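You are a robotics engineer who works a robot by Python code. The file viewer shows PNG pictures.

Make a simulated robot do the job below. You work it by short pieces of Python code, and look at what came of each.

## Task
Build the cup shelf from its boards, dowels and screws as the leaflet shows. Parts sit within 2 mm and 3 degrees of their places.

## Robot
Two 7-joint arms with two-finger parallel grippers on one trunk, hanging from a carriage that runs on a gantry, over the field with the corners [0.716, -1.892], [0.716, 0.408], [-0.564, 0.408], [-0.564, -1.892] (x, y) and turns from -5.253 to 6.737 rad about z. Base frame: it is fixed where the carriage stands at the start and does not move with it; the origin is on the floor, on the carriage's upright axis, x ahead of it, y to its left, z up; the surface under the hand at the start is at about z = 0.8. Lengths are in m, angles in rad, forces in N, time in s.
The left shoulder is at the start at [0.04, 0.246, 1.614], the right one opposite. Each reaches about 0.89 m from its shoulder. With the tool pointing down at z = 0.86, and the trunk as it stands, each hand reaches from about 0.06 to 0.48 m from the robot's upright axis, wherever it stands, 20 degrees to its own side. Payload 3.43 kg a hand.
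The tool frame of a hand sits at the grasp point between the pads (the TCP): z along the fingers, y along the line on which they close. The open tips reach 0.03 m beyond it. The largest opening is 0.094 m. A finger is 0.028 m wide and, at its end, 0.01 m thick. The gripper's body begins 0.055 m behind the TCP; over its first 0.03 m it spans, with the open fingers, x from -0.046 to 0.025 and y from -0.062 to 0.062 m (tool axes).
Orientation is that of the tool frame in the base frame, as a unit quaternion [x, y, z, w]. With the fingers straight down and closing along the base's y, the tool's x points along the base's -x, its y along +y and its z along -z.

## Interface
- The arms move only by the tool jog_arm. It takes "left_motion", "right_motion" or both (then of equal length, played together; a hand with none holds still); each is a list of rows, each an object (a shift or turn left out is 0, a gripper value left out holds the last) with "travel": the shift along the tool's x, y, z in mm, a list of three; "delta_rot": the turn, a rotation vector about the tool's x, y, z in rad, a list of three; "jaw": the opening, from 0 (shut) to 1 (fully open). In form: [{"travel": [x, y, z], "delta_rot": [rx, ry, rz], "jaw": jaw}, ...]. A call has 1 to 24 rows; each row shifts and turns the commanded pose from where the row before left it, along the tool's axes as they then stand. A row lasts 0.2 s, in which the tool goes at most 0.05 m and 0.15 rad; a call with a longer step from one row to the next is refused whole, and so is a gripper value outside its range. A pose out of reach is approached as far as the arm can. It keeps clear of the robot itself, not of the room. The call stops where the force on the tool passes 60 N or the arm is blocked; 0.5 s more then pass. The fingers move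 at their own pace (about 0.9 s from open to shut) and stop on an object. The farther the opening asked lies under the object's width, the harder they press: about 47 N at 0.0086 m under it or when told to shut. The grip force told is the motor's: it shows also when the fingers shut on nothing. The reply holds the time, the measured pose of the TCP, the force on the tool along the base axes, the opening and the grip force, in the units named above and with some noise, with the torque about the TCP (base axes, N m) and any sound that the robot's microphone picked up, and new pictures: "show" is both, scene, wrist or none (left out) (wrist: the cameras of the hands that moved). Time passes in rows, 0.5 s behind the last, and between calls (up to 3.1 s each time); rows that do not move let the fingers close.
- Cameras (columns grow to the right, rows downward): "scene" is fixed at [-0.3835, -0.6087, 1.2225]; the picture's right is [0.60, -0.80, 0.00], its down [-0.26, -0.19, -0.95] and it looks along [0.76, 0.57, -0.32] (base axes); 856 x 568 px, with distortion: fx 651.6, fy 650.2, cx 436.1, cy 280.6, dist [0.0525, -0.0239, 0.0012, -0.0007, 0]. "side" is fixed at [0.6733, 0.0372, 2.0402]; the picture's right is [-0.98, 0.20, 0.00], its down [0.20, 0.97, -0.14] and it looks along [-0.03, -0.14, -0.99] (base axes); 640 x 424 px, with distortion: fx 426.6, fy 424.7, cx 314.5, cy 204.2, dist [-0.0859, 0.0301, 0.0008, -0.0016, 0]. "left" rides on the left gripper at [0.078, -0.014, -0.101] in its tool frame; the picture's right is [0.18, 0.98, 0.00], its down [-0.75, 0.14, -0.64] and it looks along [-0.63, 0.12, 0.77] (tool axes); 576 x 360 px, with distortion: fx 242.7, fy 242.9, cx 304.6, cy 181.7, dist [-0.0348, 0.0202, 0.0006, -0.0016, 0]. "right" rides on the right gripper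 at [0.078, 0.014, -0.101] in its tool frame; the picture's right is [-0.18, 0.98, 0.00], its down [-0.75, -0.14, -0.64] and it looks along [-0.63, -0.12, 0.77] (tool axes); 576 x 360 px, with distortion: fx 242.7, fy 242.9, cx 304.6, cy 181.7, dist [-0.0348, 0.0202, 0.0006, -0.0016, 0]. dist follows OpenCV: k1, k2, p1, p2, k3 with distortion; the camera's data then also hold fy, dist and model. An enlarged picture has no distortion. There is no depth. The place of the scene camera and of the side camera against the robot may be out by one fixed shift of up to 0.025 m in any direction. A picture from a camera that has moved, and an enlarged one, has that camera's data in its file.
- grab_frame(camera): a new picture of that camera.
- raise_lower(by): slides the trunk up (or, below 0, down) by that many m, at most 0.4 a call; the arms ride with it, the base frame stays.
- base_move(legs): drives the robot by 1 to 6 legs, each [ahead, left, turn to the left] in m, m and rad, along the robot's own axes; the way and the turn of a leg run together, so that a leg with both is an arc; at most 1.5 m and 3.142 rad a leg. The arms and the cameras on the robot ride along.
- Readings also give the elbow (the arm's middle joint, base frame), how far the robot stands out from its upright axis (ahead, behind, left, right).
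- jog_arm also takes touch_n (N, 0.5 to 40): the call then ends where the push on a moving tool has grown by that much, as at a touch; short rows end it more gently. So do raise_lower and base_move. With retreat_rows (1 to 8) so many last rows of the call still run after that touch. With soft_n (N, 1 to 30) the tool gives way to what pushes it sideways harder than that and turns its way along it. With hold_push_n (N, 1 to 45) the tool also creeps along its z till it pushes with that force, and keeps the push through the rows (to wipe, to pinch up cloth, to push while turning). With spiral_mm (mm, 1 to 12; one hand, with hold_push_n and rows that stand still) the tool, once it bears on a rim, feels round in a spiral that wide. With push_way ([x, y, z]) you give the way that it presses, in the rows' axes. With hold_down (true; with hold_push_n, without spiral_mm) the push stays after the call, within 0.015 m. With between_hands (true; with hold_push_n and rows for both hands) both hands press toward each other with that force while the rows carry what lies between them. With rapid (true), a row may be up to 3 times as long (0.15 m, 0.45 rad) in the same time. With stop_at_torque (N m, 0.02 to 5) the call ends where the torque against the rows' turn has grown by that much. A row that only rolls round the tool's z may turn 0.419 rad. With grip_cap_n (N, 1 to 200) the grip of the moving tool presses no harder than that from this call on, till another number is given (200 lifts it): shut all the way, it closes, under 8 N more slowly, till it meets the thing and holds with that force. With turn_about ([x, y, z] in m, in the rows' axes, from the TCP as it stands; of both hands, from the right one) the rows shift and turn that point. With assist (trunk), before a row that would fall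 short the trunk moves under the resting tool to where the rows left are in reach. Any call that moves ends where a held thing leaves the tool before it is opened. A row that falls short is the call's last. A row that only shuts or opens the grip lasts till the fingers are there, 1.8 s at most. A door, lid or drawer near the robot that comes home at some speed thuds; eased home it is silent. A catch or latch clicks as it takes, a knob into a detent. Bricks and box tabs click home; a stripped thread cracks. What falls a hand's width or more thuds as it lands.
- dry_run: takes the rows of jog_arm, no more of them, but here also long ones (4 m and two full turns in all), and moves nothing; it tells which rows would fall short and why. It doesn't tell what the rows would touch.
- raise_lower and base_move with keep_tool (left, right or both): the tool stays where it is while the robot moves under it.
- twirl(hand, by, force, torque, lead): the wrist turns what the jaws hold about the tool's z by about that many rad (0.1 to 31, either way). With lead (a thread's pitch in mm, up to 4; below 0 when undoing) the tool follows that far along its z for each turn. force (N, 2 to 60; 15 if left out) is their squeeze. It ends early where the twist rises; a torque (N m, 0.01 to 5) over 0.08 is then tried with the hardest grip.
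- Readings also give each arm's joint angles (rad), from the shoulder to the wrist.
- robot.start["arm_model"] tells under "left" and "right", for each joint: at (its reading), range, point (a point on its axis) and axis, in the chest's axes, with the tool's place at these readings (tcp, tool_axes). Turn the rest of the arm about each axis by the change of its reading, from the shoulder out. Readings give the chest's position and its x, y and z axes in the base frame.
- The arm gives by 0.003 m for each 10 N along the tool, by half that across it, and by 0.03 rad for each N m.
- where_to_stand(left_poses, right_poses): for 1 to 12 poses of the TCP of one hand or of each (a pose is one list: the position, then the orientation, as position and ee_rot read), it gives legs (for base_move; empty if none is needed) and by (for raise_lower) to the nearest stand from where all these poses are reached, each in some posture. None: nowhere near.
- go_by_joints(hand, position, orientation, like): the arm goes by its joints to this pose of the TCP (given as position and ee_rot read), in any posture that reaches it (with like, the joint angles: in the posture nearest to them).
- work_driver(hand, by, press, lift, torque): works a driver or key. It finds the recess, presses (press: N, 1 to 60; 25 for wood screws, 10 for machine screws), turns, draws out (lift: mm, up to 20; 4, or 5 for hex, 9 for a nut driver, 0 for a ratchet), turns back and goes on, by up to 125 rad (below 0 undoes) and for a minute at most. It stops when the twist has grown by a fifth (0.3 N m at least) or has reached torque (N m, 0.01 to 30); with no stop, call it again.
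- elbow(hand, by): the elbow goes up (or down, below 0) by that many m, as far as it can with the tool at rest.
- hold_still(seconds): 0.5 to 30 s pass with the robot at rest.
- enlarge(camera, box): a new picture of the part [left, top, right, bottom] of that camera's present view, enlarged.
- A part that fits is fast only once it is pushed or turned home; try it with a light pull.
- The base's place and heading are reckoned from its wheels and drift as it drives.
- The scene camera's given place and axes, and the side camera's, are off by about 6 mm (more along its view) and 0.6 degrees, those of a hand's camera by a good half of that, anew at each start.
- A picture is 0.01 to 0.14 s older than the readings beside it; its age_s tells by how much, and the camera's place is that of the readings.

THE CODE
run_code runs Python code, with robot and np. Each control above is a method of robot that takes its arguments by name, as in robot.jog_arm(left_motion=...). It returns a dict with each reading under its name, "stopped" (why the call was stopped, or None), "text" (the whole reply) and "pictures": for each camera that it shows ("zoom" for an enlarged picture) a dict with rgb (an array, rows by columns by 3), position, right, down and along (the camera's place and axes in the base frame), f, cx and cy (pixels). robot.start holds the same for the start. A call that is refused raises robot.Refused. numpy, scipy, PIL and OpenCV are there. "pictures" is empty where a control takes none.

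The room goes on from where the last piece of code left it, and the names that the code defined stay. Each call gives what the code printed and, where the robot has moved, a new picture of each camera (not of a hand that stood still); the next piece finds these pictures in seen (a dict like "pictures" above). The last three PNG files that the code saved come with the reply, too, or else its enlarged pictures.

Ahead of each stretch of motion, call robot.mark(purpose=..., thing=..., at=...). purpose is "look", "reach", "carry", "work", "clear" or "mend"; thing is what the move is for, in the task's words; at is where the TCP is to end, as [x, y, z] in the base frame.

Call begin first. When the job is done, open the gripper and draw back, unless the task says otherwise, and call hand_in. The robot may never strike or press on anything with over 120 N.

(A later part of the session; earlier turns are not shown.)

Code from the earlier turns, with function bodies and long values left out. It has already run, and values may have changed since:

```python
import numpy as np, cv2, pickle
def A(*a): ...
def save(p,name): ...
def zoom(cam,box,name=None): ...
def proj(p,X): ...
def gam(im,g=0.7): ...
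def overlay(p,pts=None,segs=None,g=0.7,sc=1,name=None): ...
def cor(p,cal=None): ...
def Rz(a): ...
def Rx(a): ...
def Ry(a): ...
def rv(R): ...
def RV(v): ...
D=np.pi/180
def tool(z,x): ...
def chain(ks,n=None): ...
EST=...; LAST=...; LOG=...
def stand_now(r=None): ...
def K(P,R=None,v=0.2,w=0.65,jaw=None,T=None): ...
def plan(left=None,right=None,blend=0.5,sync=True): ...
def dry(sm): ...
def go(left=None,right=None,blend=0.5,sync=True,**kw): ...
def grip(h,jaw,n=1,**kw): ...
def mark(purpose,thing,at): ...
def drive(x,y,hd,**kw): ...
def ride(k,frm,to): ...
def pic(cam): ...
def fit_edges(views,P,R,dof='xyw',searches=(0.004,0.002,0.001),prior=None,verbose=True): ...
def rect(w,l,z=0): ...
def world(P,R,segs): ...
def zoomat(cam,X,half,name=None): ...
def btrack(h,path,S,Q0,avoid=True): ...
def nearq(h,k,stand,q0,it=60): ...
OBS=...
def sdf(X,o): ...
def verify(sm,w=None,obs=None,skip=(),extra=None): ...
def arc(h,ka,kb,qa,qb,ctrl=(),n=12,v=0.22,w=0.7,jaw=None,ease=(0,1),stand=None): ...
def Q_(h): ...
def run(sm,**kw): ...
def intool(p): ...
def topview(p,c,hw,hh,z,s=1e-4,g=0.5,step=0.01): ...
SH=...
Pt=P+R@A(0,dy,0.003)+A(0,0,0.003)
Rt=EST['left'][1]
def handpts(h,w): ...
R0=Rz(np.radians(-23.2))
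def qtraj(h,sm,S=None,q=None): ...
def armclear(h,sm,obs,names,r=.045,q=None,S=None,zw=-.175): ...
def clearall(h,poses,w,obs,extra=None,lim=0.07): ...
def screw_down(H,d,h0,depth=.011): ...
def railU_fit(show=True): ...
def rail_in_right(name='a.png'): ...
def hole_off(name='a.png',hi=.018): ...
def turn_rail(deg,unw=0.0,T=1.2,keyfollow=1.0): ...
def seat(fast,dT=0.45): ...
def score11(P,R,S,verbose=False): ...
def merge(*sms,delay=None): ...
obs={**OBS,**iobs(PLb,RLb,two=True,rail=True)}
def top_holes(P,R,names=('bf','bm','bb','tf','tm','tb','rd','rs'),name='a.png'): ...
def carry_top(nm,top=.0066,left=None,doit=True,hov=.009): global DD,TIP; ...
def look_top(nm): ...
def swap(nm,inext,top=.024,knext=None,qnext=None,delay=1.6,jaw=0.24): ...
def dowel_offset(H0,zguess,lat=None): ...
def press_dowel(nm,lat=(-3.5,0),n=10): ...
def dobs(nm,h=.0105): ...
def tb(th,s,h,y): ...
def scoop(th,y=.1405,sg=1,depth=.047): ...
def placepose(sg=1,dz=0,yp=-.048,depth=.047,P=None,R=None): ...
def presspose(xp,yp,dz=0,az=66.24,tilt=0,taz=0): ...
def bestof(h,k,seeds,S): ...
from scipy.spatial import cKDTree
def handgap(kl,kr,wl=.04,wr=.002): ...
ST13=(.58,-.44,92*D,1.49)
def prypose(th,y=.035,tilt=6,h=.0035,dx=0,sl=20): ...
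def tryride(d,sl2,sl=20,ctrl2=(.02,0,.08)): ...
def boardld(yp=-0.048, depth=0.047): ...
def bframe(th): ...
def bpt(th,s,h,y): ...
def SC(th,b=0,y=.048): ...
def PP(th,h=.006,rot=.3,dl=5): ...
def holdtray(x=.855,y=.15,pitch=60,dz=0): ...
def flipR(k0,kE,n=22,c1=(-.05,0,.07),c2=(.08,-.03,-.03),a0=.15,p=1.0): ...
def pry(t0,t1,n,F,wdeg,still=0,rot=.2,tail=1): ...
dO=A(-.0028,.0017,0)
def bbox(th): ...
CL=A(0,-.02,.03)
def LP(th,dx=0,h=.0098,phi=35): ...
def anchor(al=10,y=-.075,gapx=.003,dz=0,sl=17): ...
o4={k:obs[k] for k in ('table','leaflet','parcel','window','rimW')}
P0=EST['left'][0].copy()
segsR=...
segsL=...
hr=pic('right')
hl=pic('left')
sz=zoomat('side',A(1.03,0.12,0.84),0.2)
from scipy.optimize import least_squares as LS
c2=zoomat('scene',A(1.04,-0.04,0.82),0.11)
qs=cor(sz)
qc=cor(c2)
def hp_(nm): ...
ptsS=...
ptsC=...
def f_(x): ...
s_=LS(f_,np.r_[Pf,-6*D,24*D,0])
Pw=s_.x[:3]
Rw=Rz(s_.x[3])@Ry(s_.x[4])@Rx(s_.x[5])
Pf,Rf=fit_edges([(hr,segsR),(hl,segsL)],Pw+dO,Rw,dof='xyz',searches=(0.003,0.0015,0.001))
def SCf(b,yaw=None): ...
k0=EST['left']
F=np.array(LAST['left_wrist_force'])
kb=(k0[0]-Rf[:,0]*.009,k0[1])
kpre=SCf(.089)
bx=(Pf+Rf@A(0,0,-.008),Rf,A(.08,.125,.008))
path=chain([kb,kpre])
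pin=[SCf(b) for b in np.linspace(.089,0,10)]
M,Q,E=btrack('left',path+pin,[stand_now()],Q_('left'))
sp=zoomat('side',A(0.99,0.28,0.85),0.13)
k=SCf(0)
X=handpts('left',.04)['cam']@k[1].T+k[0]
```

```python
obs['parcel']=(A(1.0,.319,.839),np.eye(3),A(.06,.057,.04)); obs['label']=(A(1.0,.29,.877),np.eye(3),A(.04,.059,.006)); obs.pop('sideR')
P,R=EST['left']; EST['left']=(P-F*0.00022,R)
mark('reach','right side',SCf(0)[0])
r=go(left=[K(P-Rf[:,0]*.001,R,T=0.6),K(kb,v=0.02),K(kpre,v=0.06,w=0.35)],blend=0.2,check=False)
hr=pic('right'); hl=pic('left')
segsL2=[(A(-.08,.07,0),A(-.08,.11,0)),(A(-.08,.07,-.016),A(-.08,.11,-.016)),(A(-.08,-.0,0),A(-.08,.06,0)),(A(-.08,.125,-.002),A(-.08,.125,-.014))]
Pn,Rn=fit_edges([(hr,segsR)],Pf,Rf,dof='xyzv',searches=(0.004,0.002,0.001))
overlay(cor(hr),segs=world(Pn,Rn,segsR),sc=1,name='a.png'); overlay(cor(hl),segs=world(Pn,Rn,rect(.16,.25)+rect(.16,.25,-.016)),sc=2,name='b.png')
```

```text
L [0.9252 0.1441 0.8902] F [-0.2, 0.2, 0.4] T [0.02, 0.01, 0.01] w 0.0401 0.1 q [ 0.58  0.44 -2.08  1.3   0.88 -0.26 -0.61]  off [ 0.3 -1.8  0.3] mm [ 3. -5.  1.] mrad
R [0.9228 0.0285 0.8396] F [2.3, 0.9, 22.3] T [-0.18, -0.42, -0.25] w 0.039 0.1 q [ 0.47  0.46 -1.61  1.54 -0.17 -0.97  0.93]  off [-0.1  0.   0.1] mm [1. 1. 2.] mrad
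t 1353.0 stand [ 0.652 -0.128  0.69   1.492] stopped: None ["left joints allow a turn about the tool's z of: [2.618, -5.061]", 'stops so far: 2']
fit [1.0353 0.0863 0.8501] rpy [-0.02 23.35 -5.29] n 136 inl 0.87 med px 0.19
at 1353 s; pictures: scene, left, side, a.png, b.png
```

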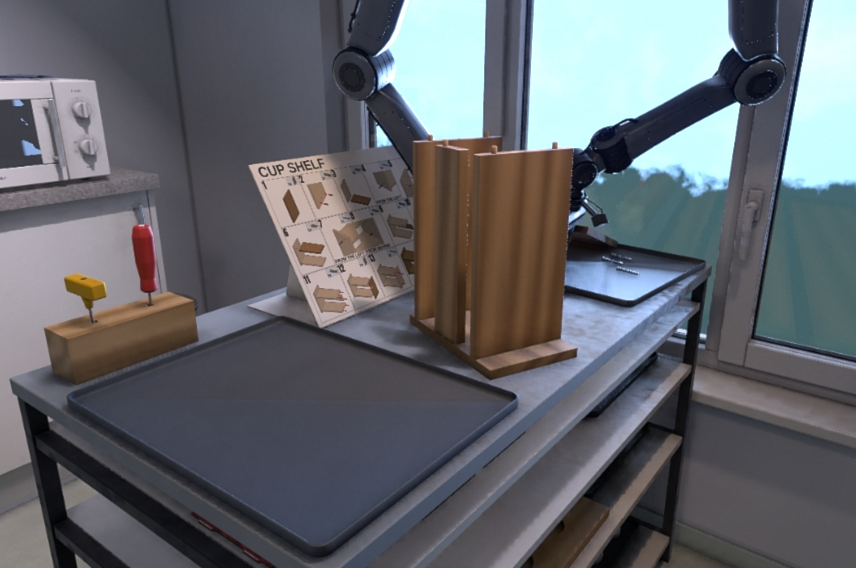

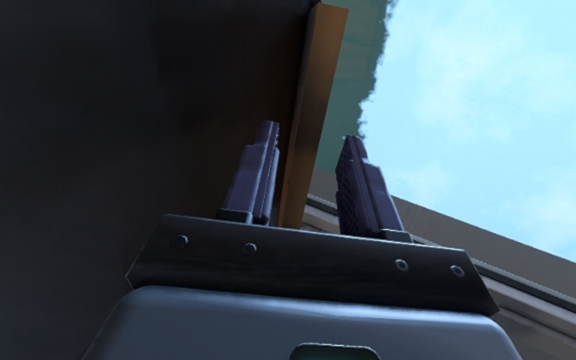

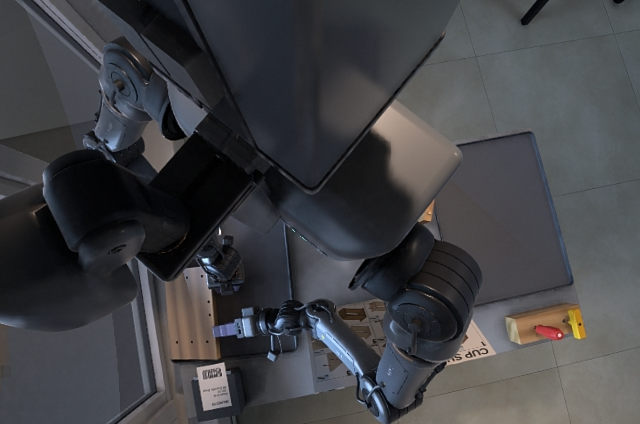

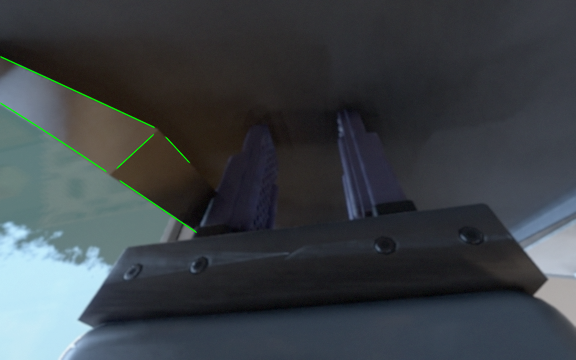

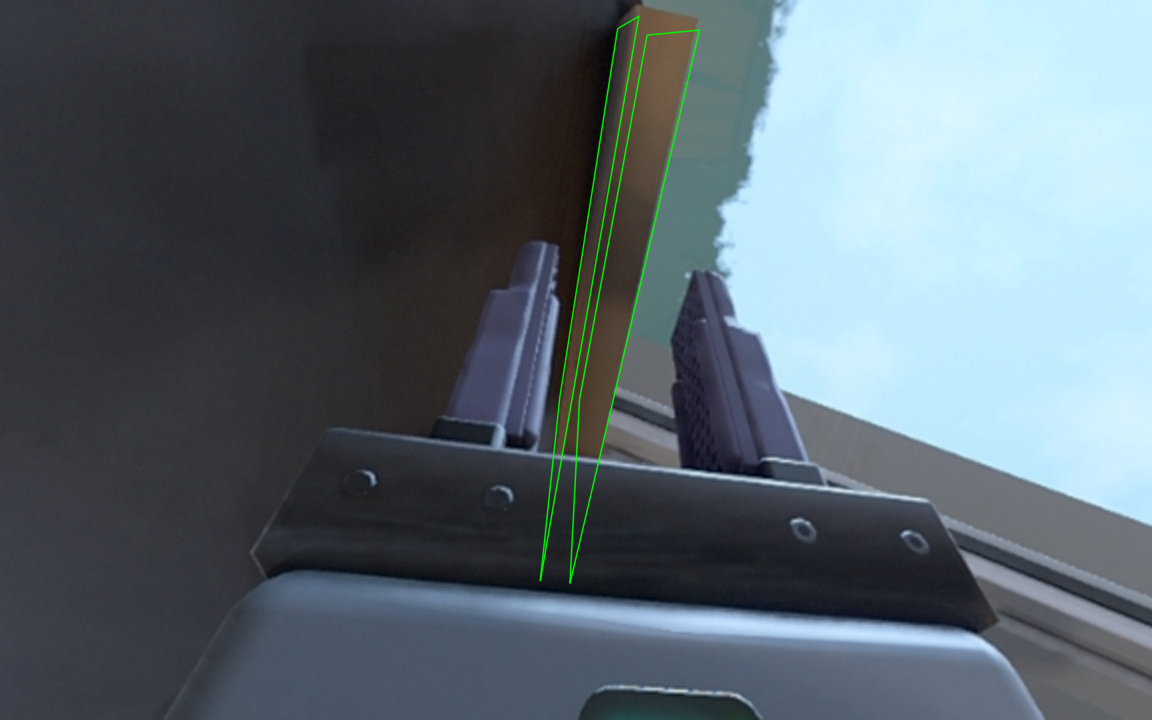

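```python
hz=zoom('left',[270,0,390,75]); ql=cor(hl)
def f_(x): return np.concatenate([proj(ql,(Pn+x+Rn@X)[None])[0]-np.array(u) for X,u in ((A(-.08,.125,0),(348,8.7)),(A(-.08,.125,-.016),(319.5,2.7)))]+[x*300])
s_=LS(f_,np.zeros(3)); print(s_.x*1e3)
Pl,Rl=fit_edges([(hl,segsL2),(hz,segsL2[:2]+segsL2[3:])],Pn+s_.x,Rn,dof='xyz',searches=(0.002,0.001)); print('left frame - right frame, in board axes',Rn.T@(Pl-Pn)*1e3)
overlay(cor(hz),segs=world(Pl,Rl,segsL2),sc=1.5,name='a.png')
sz=zoomat('side',A(0.98,0.15,0.88),0.09); Pe,Re=EST['left']
overlay(cor(sz),segs=world(Pw,Rw,rect(.16,.25))+world(Pe-dO,Re,[(A(-.014,.03,.03),A(.014,.03,.03)),(A(-.014,.03,.03),A(-.014,.03,0)),(A(.014,.03,.03),A(.014,.03,0))]),sc=1.5,name='b.png')
```

```text
[ 1.8616  2.0856 -1.2519]
fit [1.0359 0.0885 0.8493] rpy [-0.02 23.35 -5.29] n 164 inl 1.0 med px 0.28
left frame - right frame, in board axes [ 0.6132  2.2151 -0.5557]
at 1353 s; pictures: a.png, b.png
```

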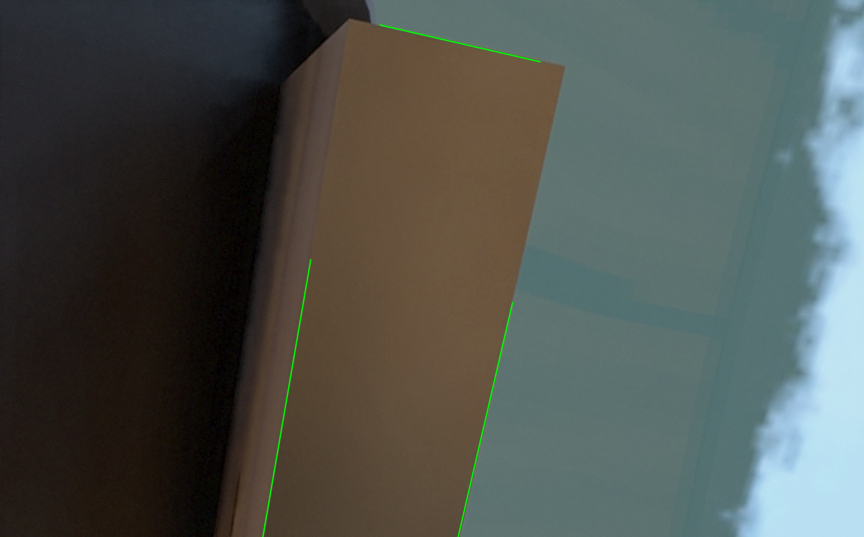

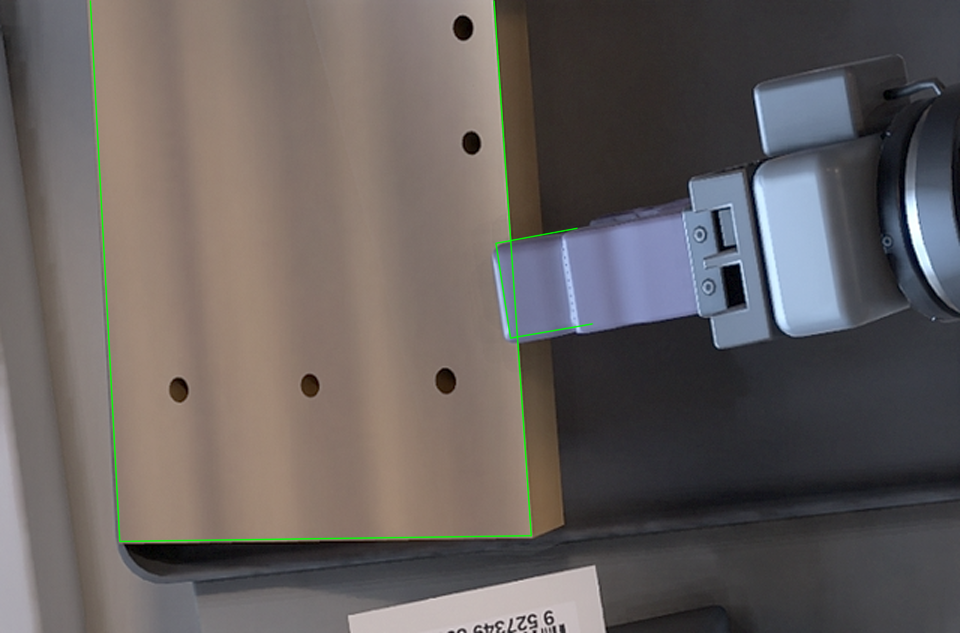

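```python
Pf,Rf=Pl,Rl
r=go(left=[K(SCf(b),v=0.07,w=0.3) for b in (.075,.05,.025,.01)]+[K(SCf(0),v=0.03)],blend=0.5,check=False)
e=Rf.T@(EST['left'][0]-SCf(0)[0]); print('off in board axes',e*1e3)
assert abs(e[2])<.004
r=grip('left',0.0)
print('left F',r['left_wrist_force'],'T',r['left_wrist_torque'])
```

```text
L [1.0089 0.1391 0.8535] F [-0.4, -0.6, -0.4] T [0.03, -0.01, 0.04] w 0.0401 0.1 q [ 0.58  0.22 -2.    0.89  0.68 -0.06 -0.42]  off [ 2.  -0.3 -1.5] mm [ 4. -5.  2.] mrad
R [0.9226 0.0285 0.8397] F [2.0, 0.4, 21.3] T [-0.09, -0.38, -0.19] w 0.0391 0.1 q [ 0.46  0.46 -1.61  1.54 -0.18 -0.97  0.93]  off [-0.2  0.   0. ] mm [-1.  5. -0.] mrad
t 1355.3 stand [ 0.652 -0.128  0.69   1.492] stopped: None ["left joints allow a turn about the tool's z of: [2.967, -5.061]", 'stops so far: 2']
off in board axes [ 2.4103 -0.0984 -0.6108]
L [1.0096 0.1406 0.8553] F [0.0, 0.5, 0.5] T [-0.2, -0.09, 0.15] w 0.0203 47.1 q [ 0.58  0.22 -2.    0.89  0.68 -0.05 -0.41]  off [0.7 1.5 1.8] mm [-8.  0.  2.] mrad
R [0.9226 0.0285 0.8396] F [1.9, -0.5, 22.1] T [-0.02, -0.35, -0.2] w 0.0391 0.1 q [ 0.46  0.47 -1.61  1.54 -0.18 -0.97  0.93]  off [-0.1  0.  -0.1] mm [-0.  5.  0.] mrad
t 1356.3 stand [ 0.652 -0.128  0.69   1.492] stopped: None ["left joints allow a turn about the tool's z of: [2.967, -5.061]", 'stops so far: 2']
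left F [0.0, 0.5, 0.5] T [-0.2, -0.09, 0.15]
at 1356 s; pictures: scene, left, side
```

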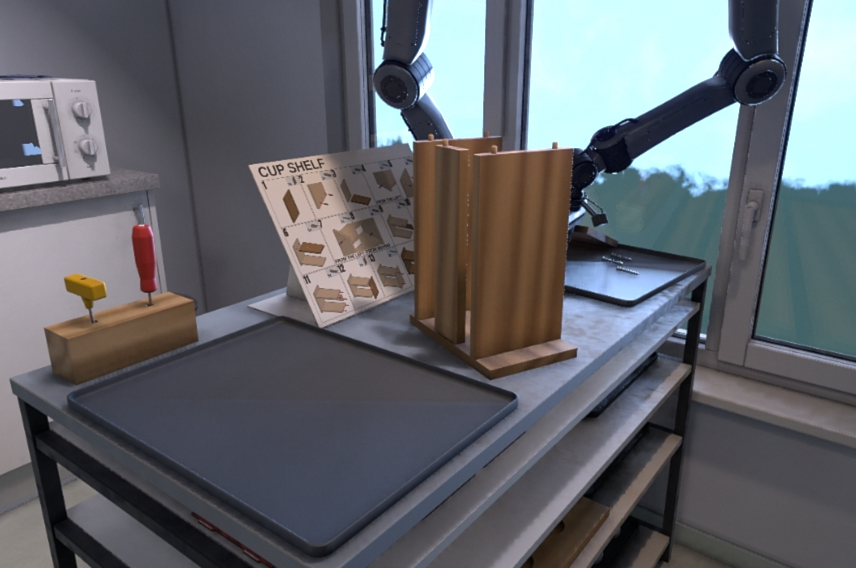

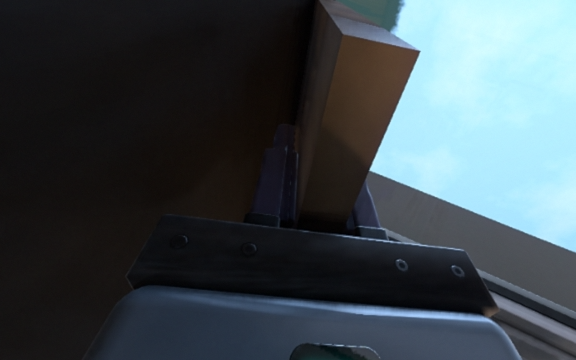

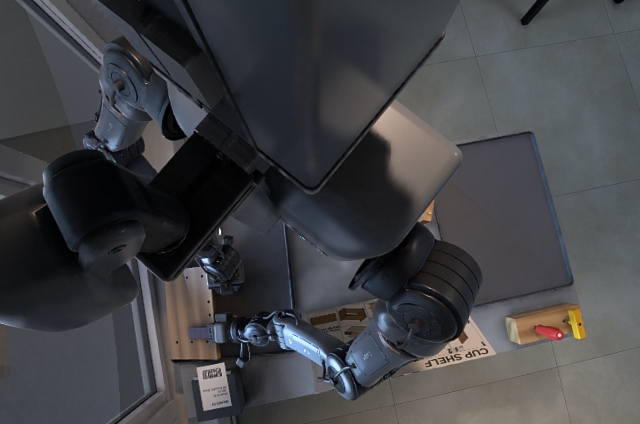

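```python
r=robot.grab_frame(camera='left'); print(r['time'],r['left_grip_width'],r['left_grip_force'],r['left_wrist_force'],r['left_wrist_torque'])
hz=zoom('left',[220,100,420,250]); save(cv2.resize(gam(hz['rgb']),None,fx=1.6,fy=1.6),'a.png')
hl=intool(pic('left'))
Rt=np.array([[0,1,0],[0,0,1],[1,0,0.]])  # board axes in the tool
segsT=[(A(-.08,.07,0),A(-.08,.12,0)),(A(-.08,.07,-.016),A(-.08,.12,-.016)),(A(-.08,.125,-.002),A(-.08,.125,-.014)),(A(-.075,.125,-.016),A(-.04,.125,-.016)),(A(-.075,.125,0),A(-.05,.125,0))]
Pe,Re=EST['left']; P0=Re.T@(Pf-Pe); R0=Re.T@Rf
Pt,Rt=fit_edges([(hl,segsT)],P0,R0,dof='xyz',searches=(0.004,0.002,0.001)); print(P0,Pt)
overlay(cor(hl),segs=world(Pt,Rt,rect(.16,.25)+rect(.16,.25,-.016)),sc=2,name='b.png')
sz=zoomat('side',A(0.98,0.15,0.88),0.07); save(gam(sz['rgb']),'c.png')
```

```text
Traceback (most recent call last):
  File "code382", line 1, in <module>
    r=robot.grab_frame(camera='left'); print(r['time'],r['left_grip_width'],r['left_grip_force'],r['left_wrist_force'],r['left_wrist_torque'])
                                             ~^^^^^^^^
KeyError: 'time'
at 1356 s; pictures: none, as the robot has not moved
```

```python
print(r['text'][:300])
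hz=zoom('left',[220,100,420,250]); save(cv2.resize(gam(hz['rgb']),None,fx=1.6,fy=1.6),'a.png')
hl=intool(pic('left'))
segsT=[(A(-.08,.07,0),A(-.08,.12,0)),(A(-.08,.07,-.016),A(-.08,.12,-.016)),(A(-.08,.125,-.002),A(-.08,.125,-.014)),(A(-.075,.125,-.016),A(-.04,.125,-.016)),(A(-.075,.125,0),A(-.05,.125,0))]
Pe,Re=EST['left']; P0=Re.T@(Pf-Pe); R0=Re.T@Rf
Pt,Rt=fit_edges([(hl,segsT)],P0,R0,dof='xyz',searches=(0.004,0.002,0.001)); print(P0,Pt)
overlay(cor(hl),segs=world(Pt,Rt,rect(.16,.25)+rect(.16,.25,-.016)),sc=2,name='b.png')
sz=zoomat('side',A(0.98,0.15,0.88),0.07); save(gam(sz['rgb']),'c.png')
```

```text
taken
fit [-0.0505  0.0065  0.0307] rpy [  18.44  -89.72 -108.18] n 148 inl 0.91 med px 0.36
[-0.0495  0.0064  0.0307] [-0.0505  0.0065  0.0307]
at 1356 s; pictures: a.png, b.png, c.png
```

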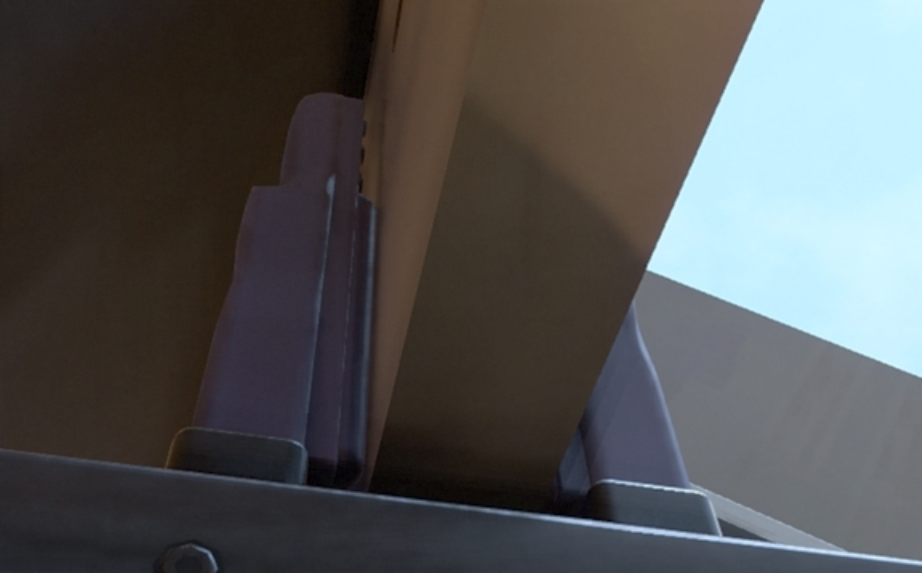

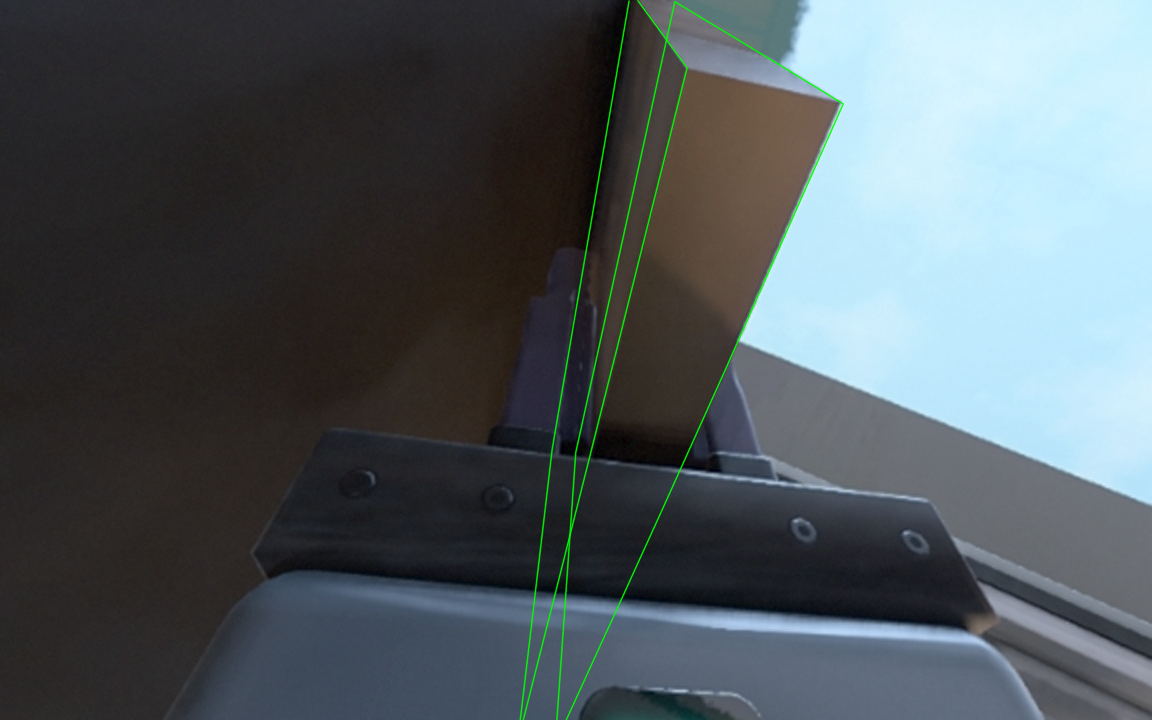

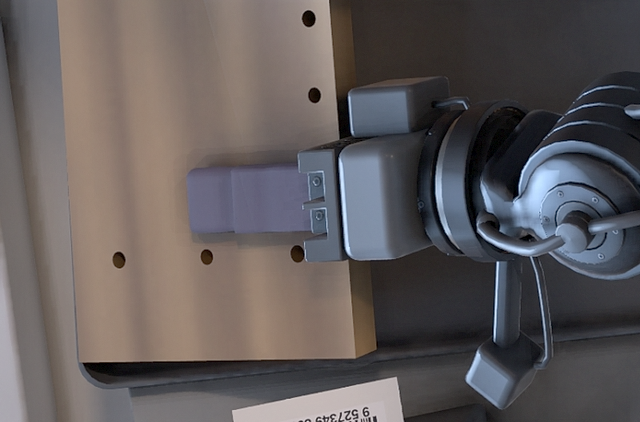

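```python
print(type(LOG),len(LOG),type(LOG[-1]))
try:
    prev=None
    for e in LOG:
        d=e if isinstance(e,dict) else e[-1]
        w=(round(d['left_grip_width'],3),round(d['right_grip_width'],3))
        if w!=prev and ((.011<w[0]<.026 and d['left_grip_force']>30) or (.011<w[1]<.026 and d['right_grip_force']>30)): print(round(d['time']),w,end='; ')
        prev=w
except Exception as ex: print(ex,LOG[-1])
```

```text
<class 'list'> 415 <class 'dict'>
31 (0.024, 0.02); 121 (0.02, 0.094); 144 (0.02, 0.042); 146 (0.02, 0.02); 147 (0.021, 0.02); 149 (0.02, 0.02); 159 (0.047, 0.02); 163 (0.037, 0.02); 164 (0.02, 0.02); 181 (0.02, 0.022); 188 (0.02, 0.006); 199 (0.02, 0.039); 204 (0.02, 0.02); 210 (0.045, 0.02); 213 (0.037, 0.02); 214 (0.026, 0.02); 572 (0.025, 0.02); 576 (0.026, 0.02); 595 (0.04, 0.02); 599 (0.02, 0.02); 681 (0.02, 0.0); 693 (0.02, 0.056); 700 (0.02, 0.039); 701 (0.02, 0.02); 706 (0.021, 0.02); 706 (0.02, 0.02); 712 (0.042, 0.02); 720 (0.039, 0.02); 722 (0.02, 0.02); 744 (0.025, 0.005); 756 (0.025, 0.039); 760 (0.025, 0.02); 901 (0.04, 0.02); 906 (0.021, 0.02); 984 (0.02, 0.02); 1006 (0.025, 0.005); 1017 (0.025, 0.04); 1022 (0.025, 0.02); 1088 (0.026, 0.02); 1152 (0.025, 0.07); 1155 (0.025, 0.085); 1158 (0.025, 0.04); 1169 (0.021, 0.02); 1356 (0.02, 0.039);
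at 1356 s; pictures: none, as the robot has not moved
```

```python
YG,DG=-.0505,.0493; ldR=boardld(YG,DG)
kE=ride(placepose(1,.095,YG,DG),ST13,stand_now())
kW13=(A(.76,-.15,1.16),presspose(.035,.043,tilt=18,taz=150)[1]); kRE=ride(kW13,ST13,stand_now()); print(kE[0],kRE[0])
k0=EST['left']; kl0=(k0[0]+A(-.012,-.004,.028),k0[1])
def flipR(k0,kE,n=22,c1=(-.03,-.01,.13),c2=(.09,-.03,-.03),a0=.15):
    Rn=kE[1]@Rz(np.pi); ks=[]; z0=k0[1][:,2]; pit=np.arcsin(-z0[2]); R0=RV(-pit*k0[1][:,0])@k0[1]; dr=rv(Rn@R0.T)
    for u in np.arange(1,n+1)/n:
        P=(1-u)**3*k0[0]+3*u*(1-u)**2*(k0[0]+A(*c1))+3*u*u*(1-u)*(kE[0]+A(*c2))+u**3*kE[0]
        a=np.clip((u-a0)/(1-a0),0,1); ks.append((P,RV(dr*u**1.6)@RV(pit*(1-u)**1.5*k0[1][:,0])@R0@Rz(-np.pi*a)))
    return ks
ks=flipR(kl0,kE)
kr0=(EST['right'][0]+A(-.022,-.004,.012),EST['right'][1])
qn,e,m=nearq('right',kRE,stand_now(),(1.1,.7,-1.5,2.0,-1.0,-.3,.3)); print(np.round(qn,2),m)
sav=EST['right']; EST['right']=kr0
kr=[K(kr0[0]+A(-.005,-.075,.03),None,v=0.12)]+arc('right',(kr0[0]+A(-.005,-.075,.03),kr0[1]),kRE,Q_('right'),qn,ctrl=[kr0[0]+A(.01,-.13,.10),kRE[0]+A(0,-.02,-.08)],w=0.6,n=12)
kl=[K(None,None,T=0.6),K(kl0,v=0.05)]+[K(k,v=0.14,w=0.6) for k in ks]
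sm=plan(left=kl,right=kr,sync=False); verify(sm,obs=obs,w={'right':.002,'left':.02},extra={'left':ldR})
def loadgap(sm,ld,wr=.002):
    t=cKDTree(np.vstack([ld]+list(handpts('left',.02).values()))); pr=np.vstack(list(handpts('right',wr).values()))
    return [round(float(t.query((pr@b[1].T+b[0]-a[0])@a[1])[0].min()),3) for a,b in zip(sm['left'][0],sm['right'][0])]
print(loadgap(sm,ldR)); print(clearall('left',sm['left'][0][5:],.02,obs,ldR,lim=.09)); print(armclear('left',sm,obs,['leaflet']),armclear('right',sm,obs,['window']))
M,Q,E=qtraj('left',sm); print(np.round(M,2),np.round(Q[-1],2)); M,Q,E=qtraj('right',sm); print(np.round(M,2),np.round(Q[-1],2),E[:,0].max())
EST['right']=sav
```

```text
[0.7932 0.2041 1.2181] [ 0.9914 -0.0942  1.1616]
[ 0.72  1.06 -0.97  2.49 -1.45 -0.43  0.09] 0.020000000000000018
left 38 rows; margin 0.42 at 1 q end [ 1.21  1.14 -1.83  1.87 -0.42  1.2   2.16] elbow z min 1.2
     [(-0.0063, 'load', 'sideR', 0), (0.0051, 'load', 'table', 0), (0.0061, 'tips', 'sideR', 0), (0.0062, 'body', 'sideR', 0)]
right 38 rows; margin -0.04 at 21 q end [ 1.38  1.14 -1.72  2.56 -1.13 -0.42  0.16] elbow z min 1.21
     [(0.0135, 'tips', 'sideR', 0), (0.02, 'tips', 'table', 0), (0.0363, 'fingers', 'sideR', 0), (0.0472, 'fingers', 'table', 0)]
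[0.028, 0.033, 0.032, 0.033, 0.03, 0.025, 0.021, 0.021, 0.025, 0.031, 0.039, 0.049, 0.057, 0.064, 0.066, 0.067, 0.071, 0.08, 0.09, 0.101, 0.116, 0.132, 0.145, 0.154, 0.161, 0.165, 0.165, 0.167, 0.169, 0.17, 0.173, 0.177, 0.181, 0.185, 0.188, 0.19, 0.19, 0.19]
{'table': (0.021, 0), 'leaflet': (0.017, 14), 'parcel': (0.028, 0), 'window': (0.066, 0), 'label': (0.014, 0)}
(0.038, 'leaflet', 14) (-0.02, 'window', 21)
[0.42 0.42 0.42 0.42 0.44 0.47 0.51 0.53 0.52 0.52 0.53 0.55 0.56 0.58 0.59 0.6  0.62 0.63 0.64 0.65 0.64 0.62 0.6  0.59 0.57 0.57 0.56 0.56 0.56 0.57 0.57
 0.58 0.59 0.6  0.62 0.63 0.64 0.65] [ 1.21  1.14 -1.83  1.87 -0.42  1.2   2.16]
[ 0.68  0.72  0.77  0.71  0.64  0.56  0.5   0.43  0.38  0.32  0.28  0.23  0.19  0.16  0.12  0.09  0.06  0.03  0.   -0.02 -0.04 -0.04 -0.04 -0.04 -0.04 -0.04
 -0.04 -0.04 -0.04 -0.04 -0.04 -0.04 -0.04 -0.04 -0.04 -0.04 -0.04 -0.04] [ 1.38  1.14 -1.72  2.56 -1.13 -0.42  0.16] 1.1548845827527718
at 1356 s; pictures: none, as the robot has not moved
```

```python
def flipR(k0,kE,n=22,c1=(-.005,-.02,.14),c2=(.11,-.04,-.02),a0=.15,pe=1.0):
    Rn=kE[1]@Rz(np.pi); ks=[]; z0=k0[1][:,2]; pit=np.arcsin(-z0[2]); R0=RV(-pit*k0[1][:,0])@k0[1]; dr=rv(Rn@R0.T)
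    for u in np.arange(1,n+1)/n:
        P=(1-u)**3*k0[0]+3*u*(1-u)**2*(k0[0]+A(*c1))+3*u*u*(1-u)*(kE[0]+A(*c2))+u**3*kE[0]
        a=np.clip((u-a0)/(1-a0),0,1); ks.append((P,RV(dr*u**2)@RV(pit*(1-u)**pe*k0[1][:,0])@R0@Rz(-np.pi*a)))
    return ks
ks=flipR(kl0,kE)
def mk():
    kRE=(A(.935,-.125,.93),Rz(-8*D)@Rx(-7*D)@EST['right'][1])
    kr=[K(EST['right'][0]+A(-.005,-.07,.025),None,v=0.12),K(kRE,v=0.12)]
    kl=[K(None,None,T=0.6),K(kl0,v=0.05)]+[K(k,v=0.14,w=0.6) for k in ks]
    sm=plan(left=kl,right=kr,sync=False); verify(sm,obs=obs,w={'right':.002,'left':.02},extra={'left':ldR})
    print(loadgap(sm,ldR)); print(clearall('left',sm['left'][0][6:],.02,obs,ldR,lim=.09)); print(armclear('left',sm,obs,['leaflet']),armclear('right',sm,obs,['window']))
    M,Q,E=qtraj('right',sm); print(M.min().round(2),np.round(Q[-1],2),E[:,0].max(),ride(kRE,stand_now(),ST13)[0]); return sm
OBS.pop('sideR',None); OBS['parcel']=obs['parcel']
sav=EST['right']; EST['right']=kr0; sm=mk(); EST['right']=sav
```

```text
left 38 rows; margin 0.42 at 1 q end [ 1.17  1.14 -1.78  1.87 -0.46  1.2   2.14] elbow z min 1.2
     [(0.0051, 'load', 'table', 0), (0.0123, 'load', 'label', 3), (0.016, 'cam', 'parcel', 0), (0.0256, 'tips', 'table', 0)]
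right 38 rows; margin 0.43 at 9 q end [ 0.32  0.9  -1.48  2.08 -0.35 -1.2   1.11] elbow z min 1.21
     [(0.0198, 'tips', 'table', 0), (0.047, 'fingers', 'table', 0), (0.0878, 'body', 'table', 0), (0.1073, 'cam', 'table', 0)]
[0.027, 0.032, 0.033, 0.032, 0.026, 0.028, 0.042, 0.057, 0.056, 0.05, 0.052, 0.063, 0.078, 0.085, 0.098, 0.118, 0.14, 0.163, 0.186, 0.203, 0.212, 0.204, 0.195, 0.187, 0.18, 0.174, 0.164, 0.156, 0.153, 0.153, 0.157, 0.164, 0.173, 0.185, 0.198, 0.208, 0.212, 0.214]
{'table': (0.034, 0), 'leaflet': (0.045, 15), 'parcel': (0.039, 0), 'window': (0.069, 0), 'label': (0.018, 0)}
(0.045, 'leaflet', 6) (0.076, 'window', 6)
0.43 [ 0.32  0.9  -1.48  2.08 -0.35 -1.2   1.11] 1.0590425732483855 [ 0.75   -0.2135  0.9284]
at 1356 s; pictures: none, as the robot has not moved
```

```python
P,R=EST['right']; F=np.array(LAST['right_wrist_force']); EST['right']=(P-F*0.00025,R)
mark('clear','right side',kr0[0])
r=go(right=[K(P+A(0,0,.001),R,T=0.6),K(P+A(-.006,0,.004),R,T=0.4,jaw=0.0),K(kr0,v=0.04)],blend=0.3,check=False)
sm=mk(); print(dry(sm))
```

```text
L [1.0073 0.1392 0.854 ] F [-0.1, 0.5, 0.6] T [0.02, -0.17, 0.06] w 0.0203 47.4 q [ 0.57  0.22 -2.    0.88  0.69 -0.05 -0.42]  off [-2.3 -1.4 -1.3] mm [ 6. -4.  1.] mrad
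R [0.8986 0.0193 0.8507] F [0.3, -0.5, -0.2] T [0.01, 0.03, 0.02] w 0.0 35.9 q [ 0.45  0.48 -1.63  1.61 -0.16 -1.02  0.93]  off [-2.  -5.2 -0.9] mm [-7.  9. 16.] mrad
t 1358.6 stand [ 0.651 -0.129  0.69   1.492] stopped: None ["right joints allow a turn about the tool's z of: [3.665, -5.236]", 'stops so far: 2']
left 38 rows; margin 0.41 at 1 q end [ 1.17  1.14 -1.78  1.86 -0.46  1.2   2.14] elbow z min 1.2
     [(0.0037, 'load', 'table', 0), (0.0138, 'load', 'label', 3), (0.0189, 'cam', 'parcel', 0), (0.0242, 'body', 'table', 0)]
right 38 rows; margin 0.44 at 9 q end [ 0.3   0.89 -1.44  2.08 -0.42 -1.18  1.14] elbow z min 1.21
     [(0.0189, 'tips', 'table', 0), (0.0463, 'fingers', 'table', 0), (0.0877, 'body', 'table', 0), (0.1074, 'cam', 'table', 0)]
[0.028, 0.033, 0.032, 0.033, 0.027, 0.03, 0.044, 0.058, 0.056, 0.05, 0.051, 0.062, 0.077, 0.084, 0.096, 0.116, 0.138, 0.161, 0.184, 0.201, 0.21, 0.204, 0.195, 0.187, 0.18, 0.174, 0.163, 0.155, 0.152, 0.152, 0.157, 0.165, 0.174, 0.185, 0.199, 0.208, 0.212, 0.214]
{'table': (0.034, 0), 'leaflet': (0.045, 15), 'parcel': (0.039, 0), 'window': (0.07, 0), 'label': (0.018, 0)}
(0.045, 'leaflet', 5) (0.078, 'window', 6)
0.44 [ 0.3   0.89 -1.44  2.08 -0.42 -1.18  1.14] 1.0567225813797996 [ 0.7498 -0.2122  0.9285]
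every row is in reach
at 1359 s; pictures: scene, right, side
```

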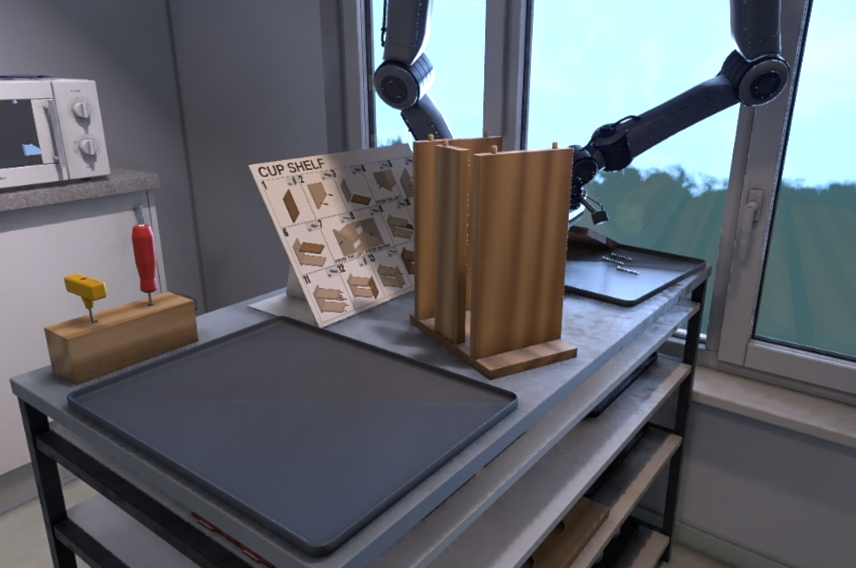

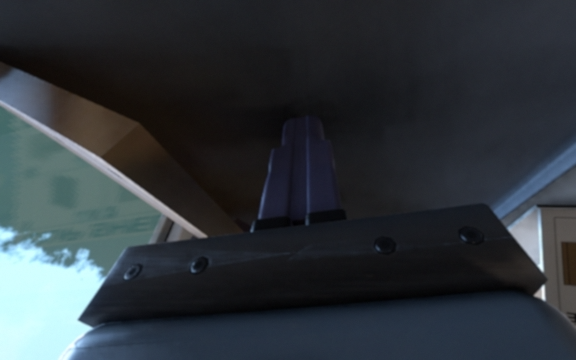

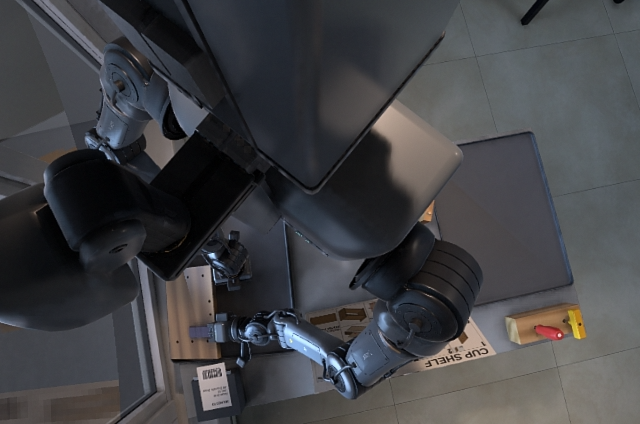

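```python
mark('carry','right side',kE[0]); r=run(sm)
hl=intool(pic('left')); Pt2,Rt2=fit_edges([(hl,segsT)],Pt,Rt,dof='xyzv',searches=(0.004,0.002,0.001)); print(Pt2,np.degrees(rv(Rt2@Rt.T)))
overlay(cor(hl),segs=world(Pt2,Rt2,rect(.16,.25)+rect(.16,.25,-.016)),sc=1.5,name='b.png')
```

```text
L [0.7966 0.2055 1.2212] F [0.7, 0.2, -4.4] T [0.09, 0.26, 0.02] w 0.0203 47.4 q [ 1.14  1.14 -1.73  1.86 -0.49  1.2   2.14]  off [3.4 1.4 3.1] mm [-4.  8. -2.] mrad
R [ 0.9349 -0.1252  0.9297] F [0.0, 0.1, 0.4] T [0.0, 0.01, 0.0] w 0.0 36.1 q [ 0.3   0.89 -1.43  2.07 -0.4  -1.18  1.12]  off [-0.2 -0.4 -0.6] mm [1. 1. 0.] mrad
t 1368.5 stand [ 0.651 -0.129  0.69   1.492] stopped: None ["left joints allow a turn about the tool's z of: [5.585, -1.047]", "right joints allow a turn about the tool's z of: [4.189, -5.236]", 'stops so far: 2']
fit [-0.0508  0.0071  0.0309] rpy [  42.57  -89.64 -132.31] n 150 inl 0.96 med px 0.18
[-0.0508  0.0071  0.0309] [ 0.     -0.1549  0.    ]
at 1369 s; pictures: scene, right, left, side, b.png
```

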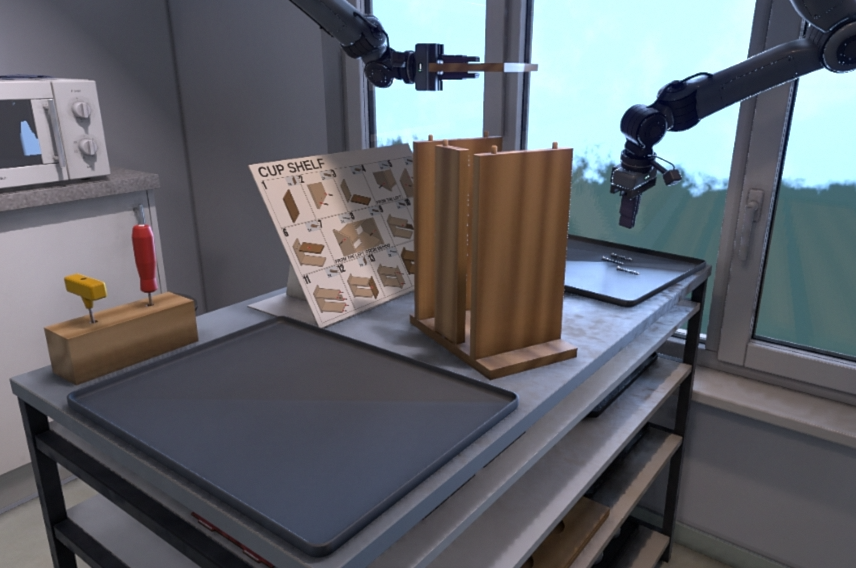

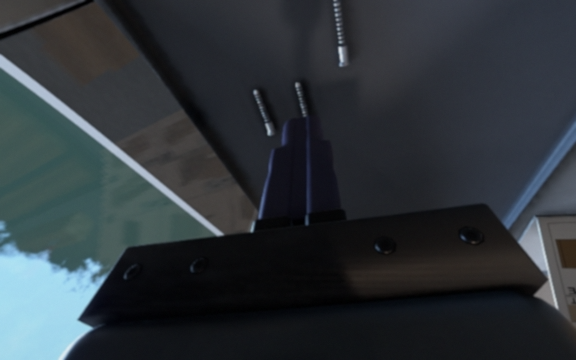

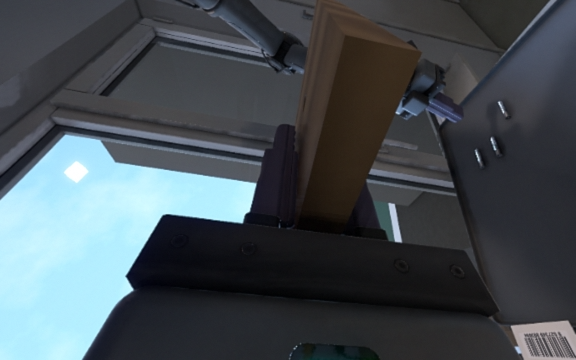

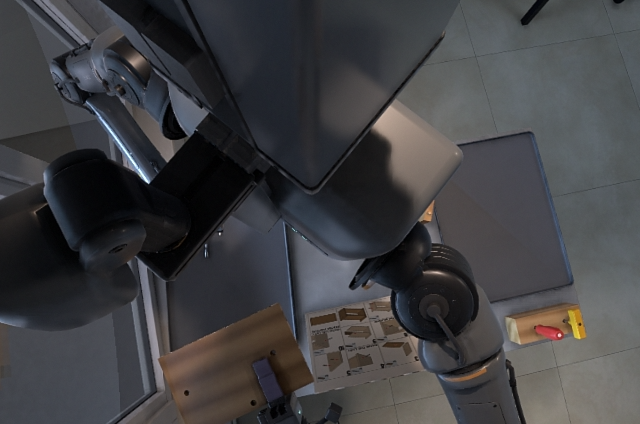

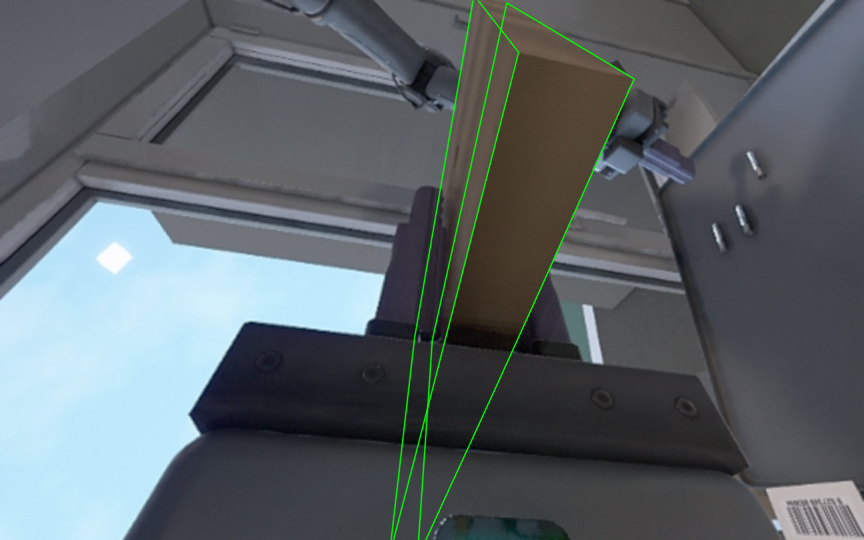

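```python
mark('carry','right side',ride(EST['left'],stand_now(),ST13)[0]); r=drive(ST13[0],ST13[1],92)
```

```text
leg [-0.324 -0.065  0.915]
L [ 0.4037 -0.1194  1.2191] F [-0.3, 0.4, -4.5] T [-0.15, 0.2, 0.01] w 0.0203 47.1 q [ 1.15  1.13 -1.73  1.85 -0.49  1.2   2.14] 
R [ 0.7478 -0.2084  0.929 ] F [0.2, 0.3, 0.4] T [0.0, -0.03, 0.0] w 0.0 36.0 q [ 0.3   0.89 -1.43  2.07 -0.4  -1.18  1.12] 
t 1371.5 stand [ 0.581 -0.436  1.609  1.491] stopped: None ['stops so far: 2']
at 1372 s; pictures: scene, right, left, side
```

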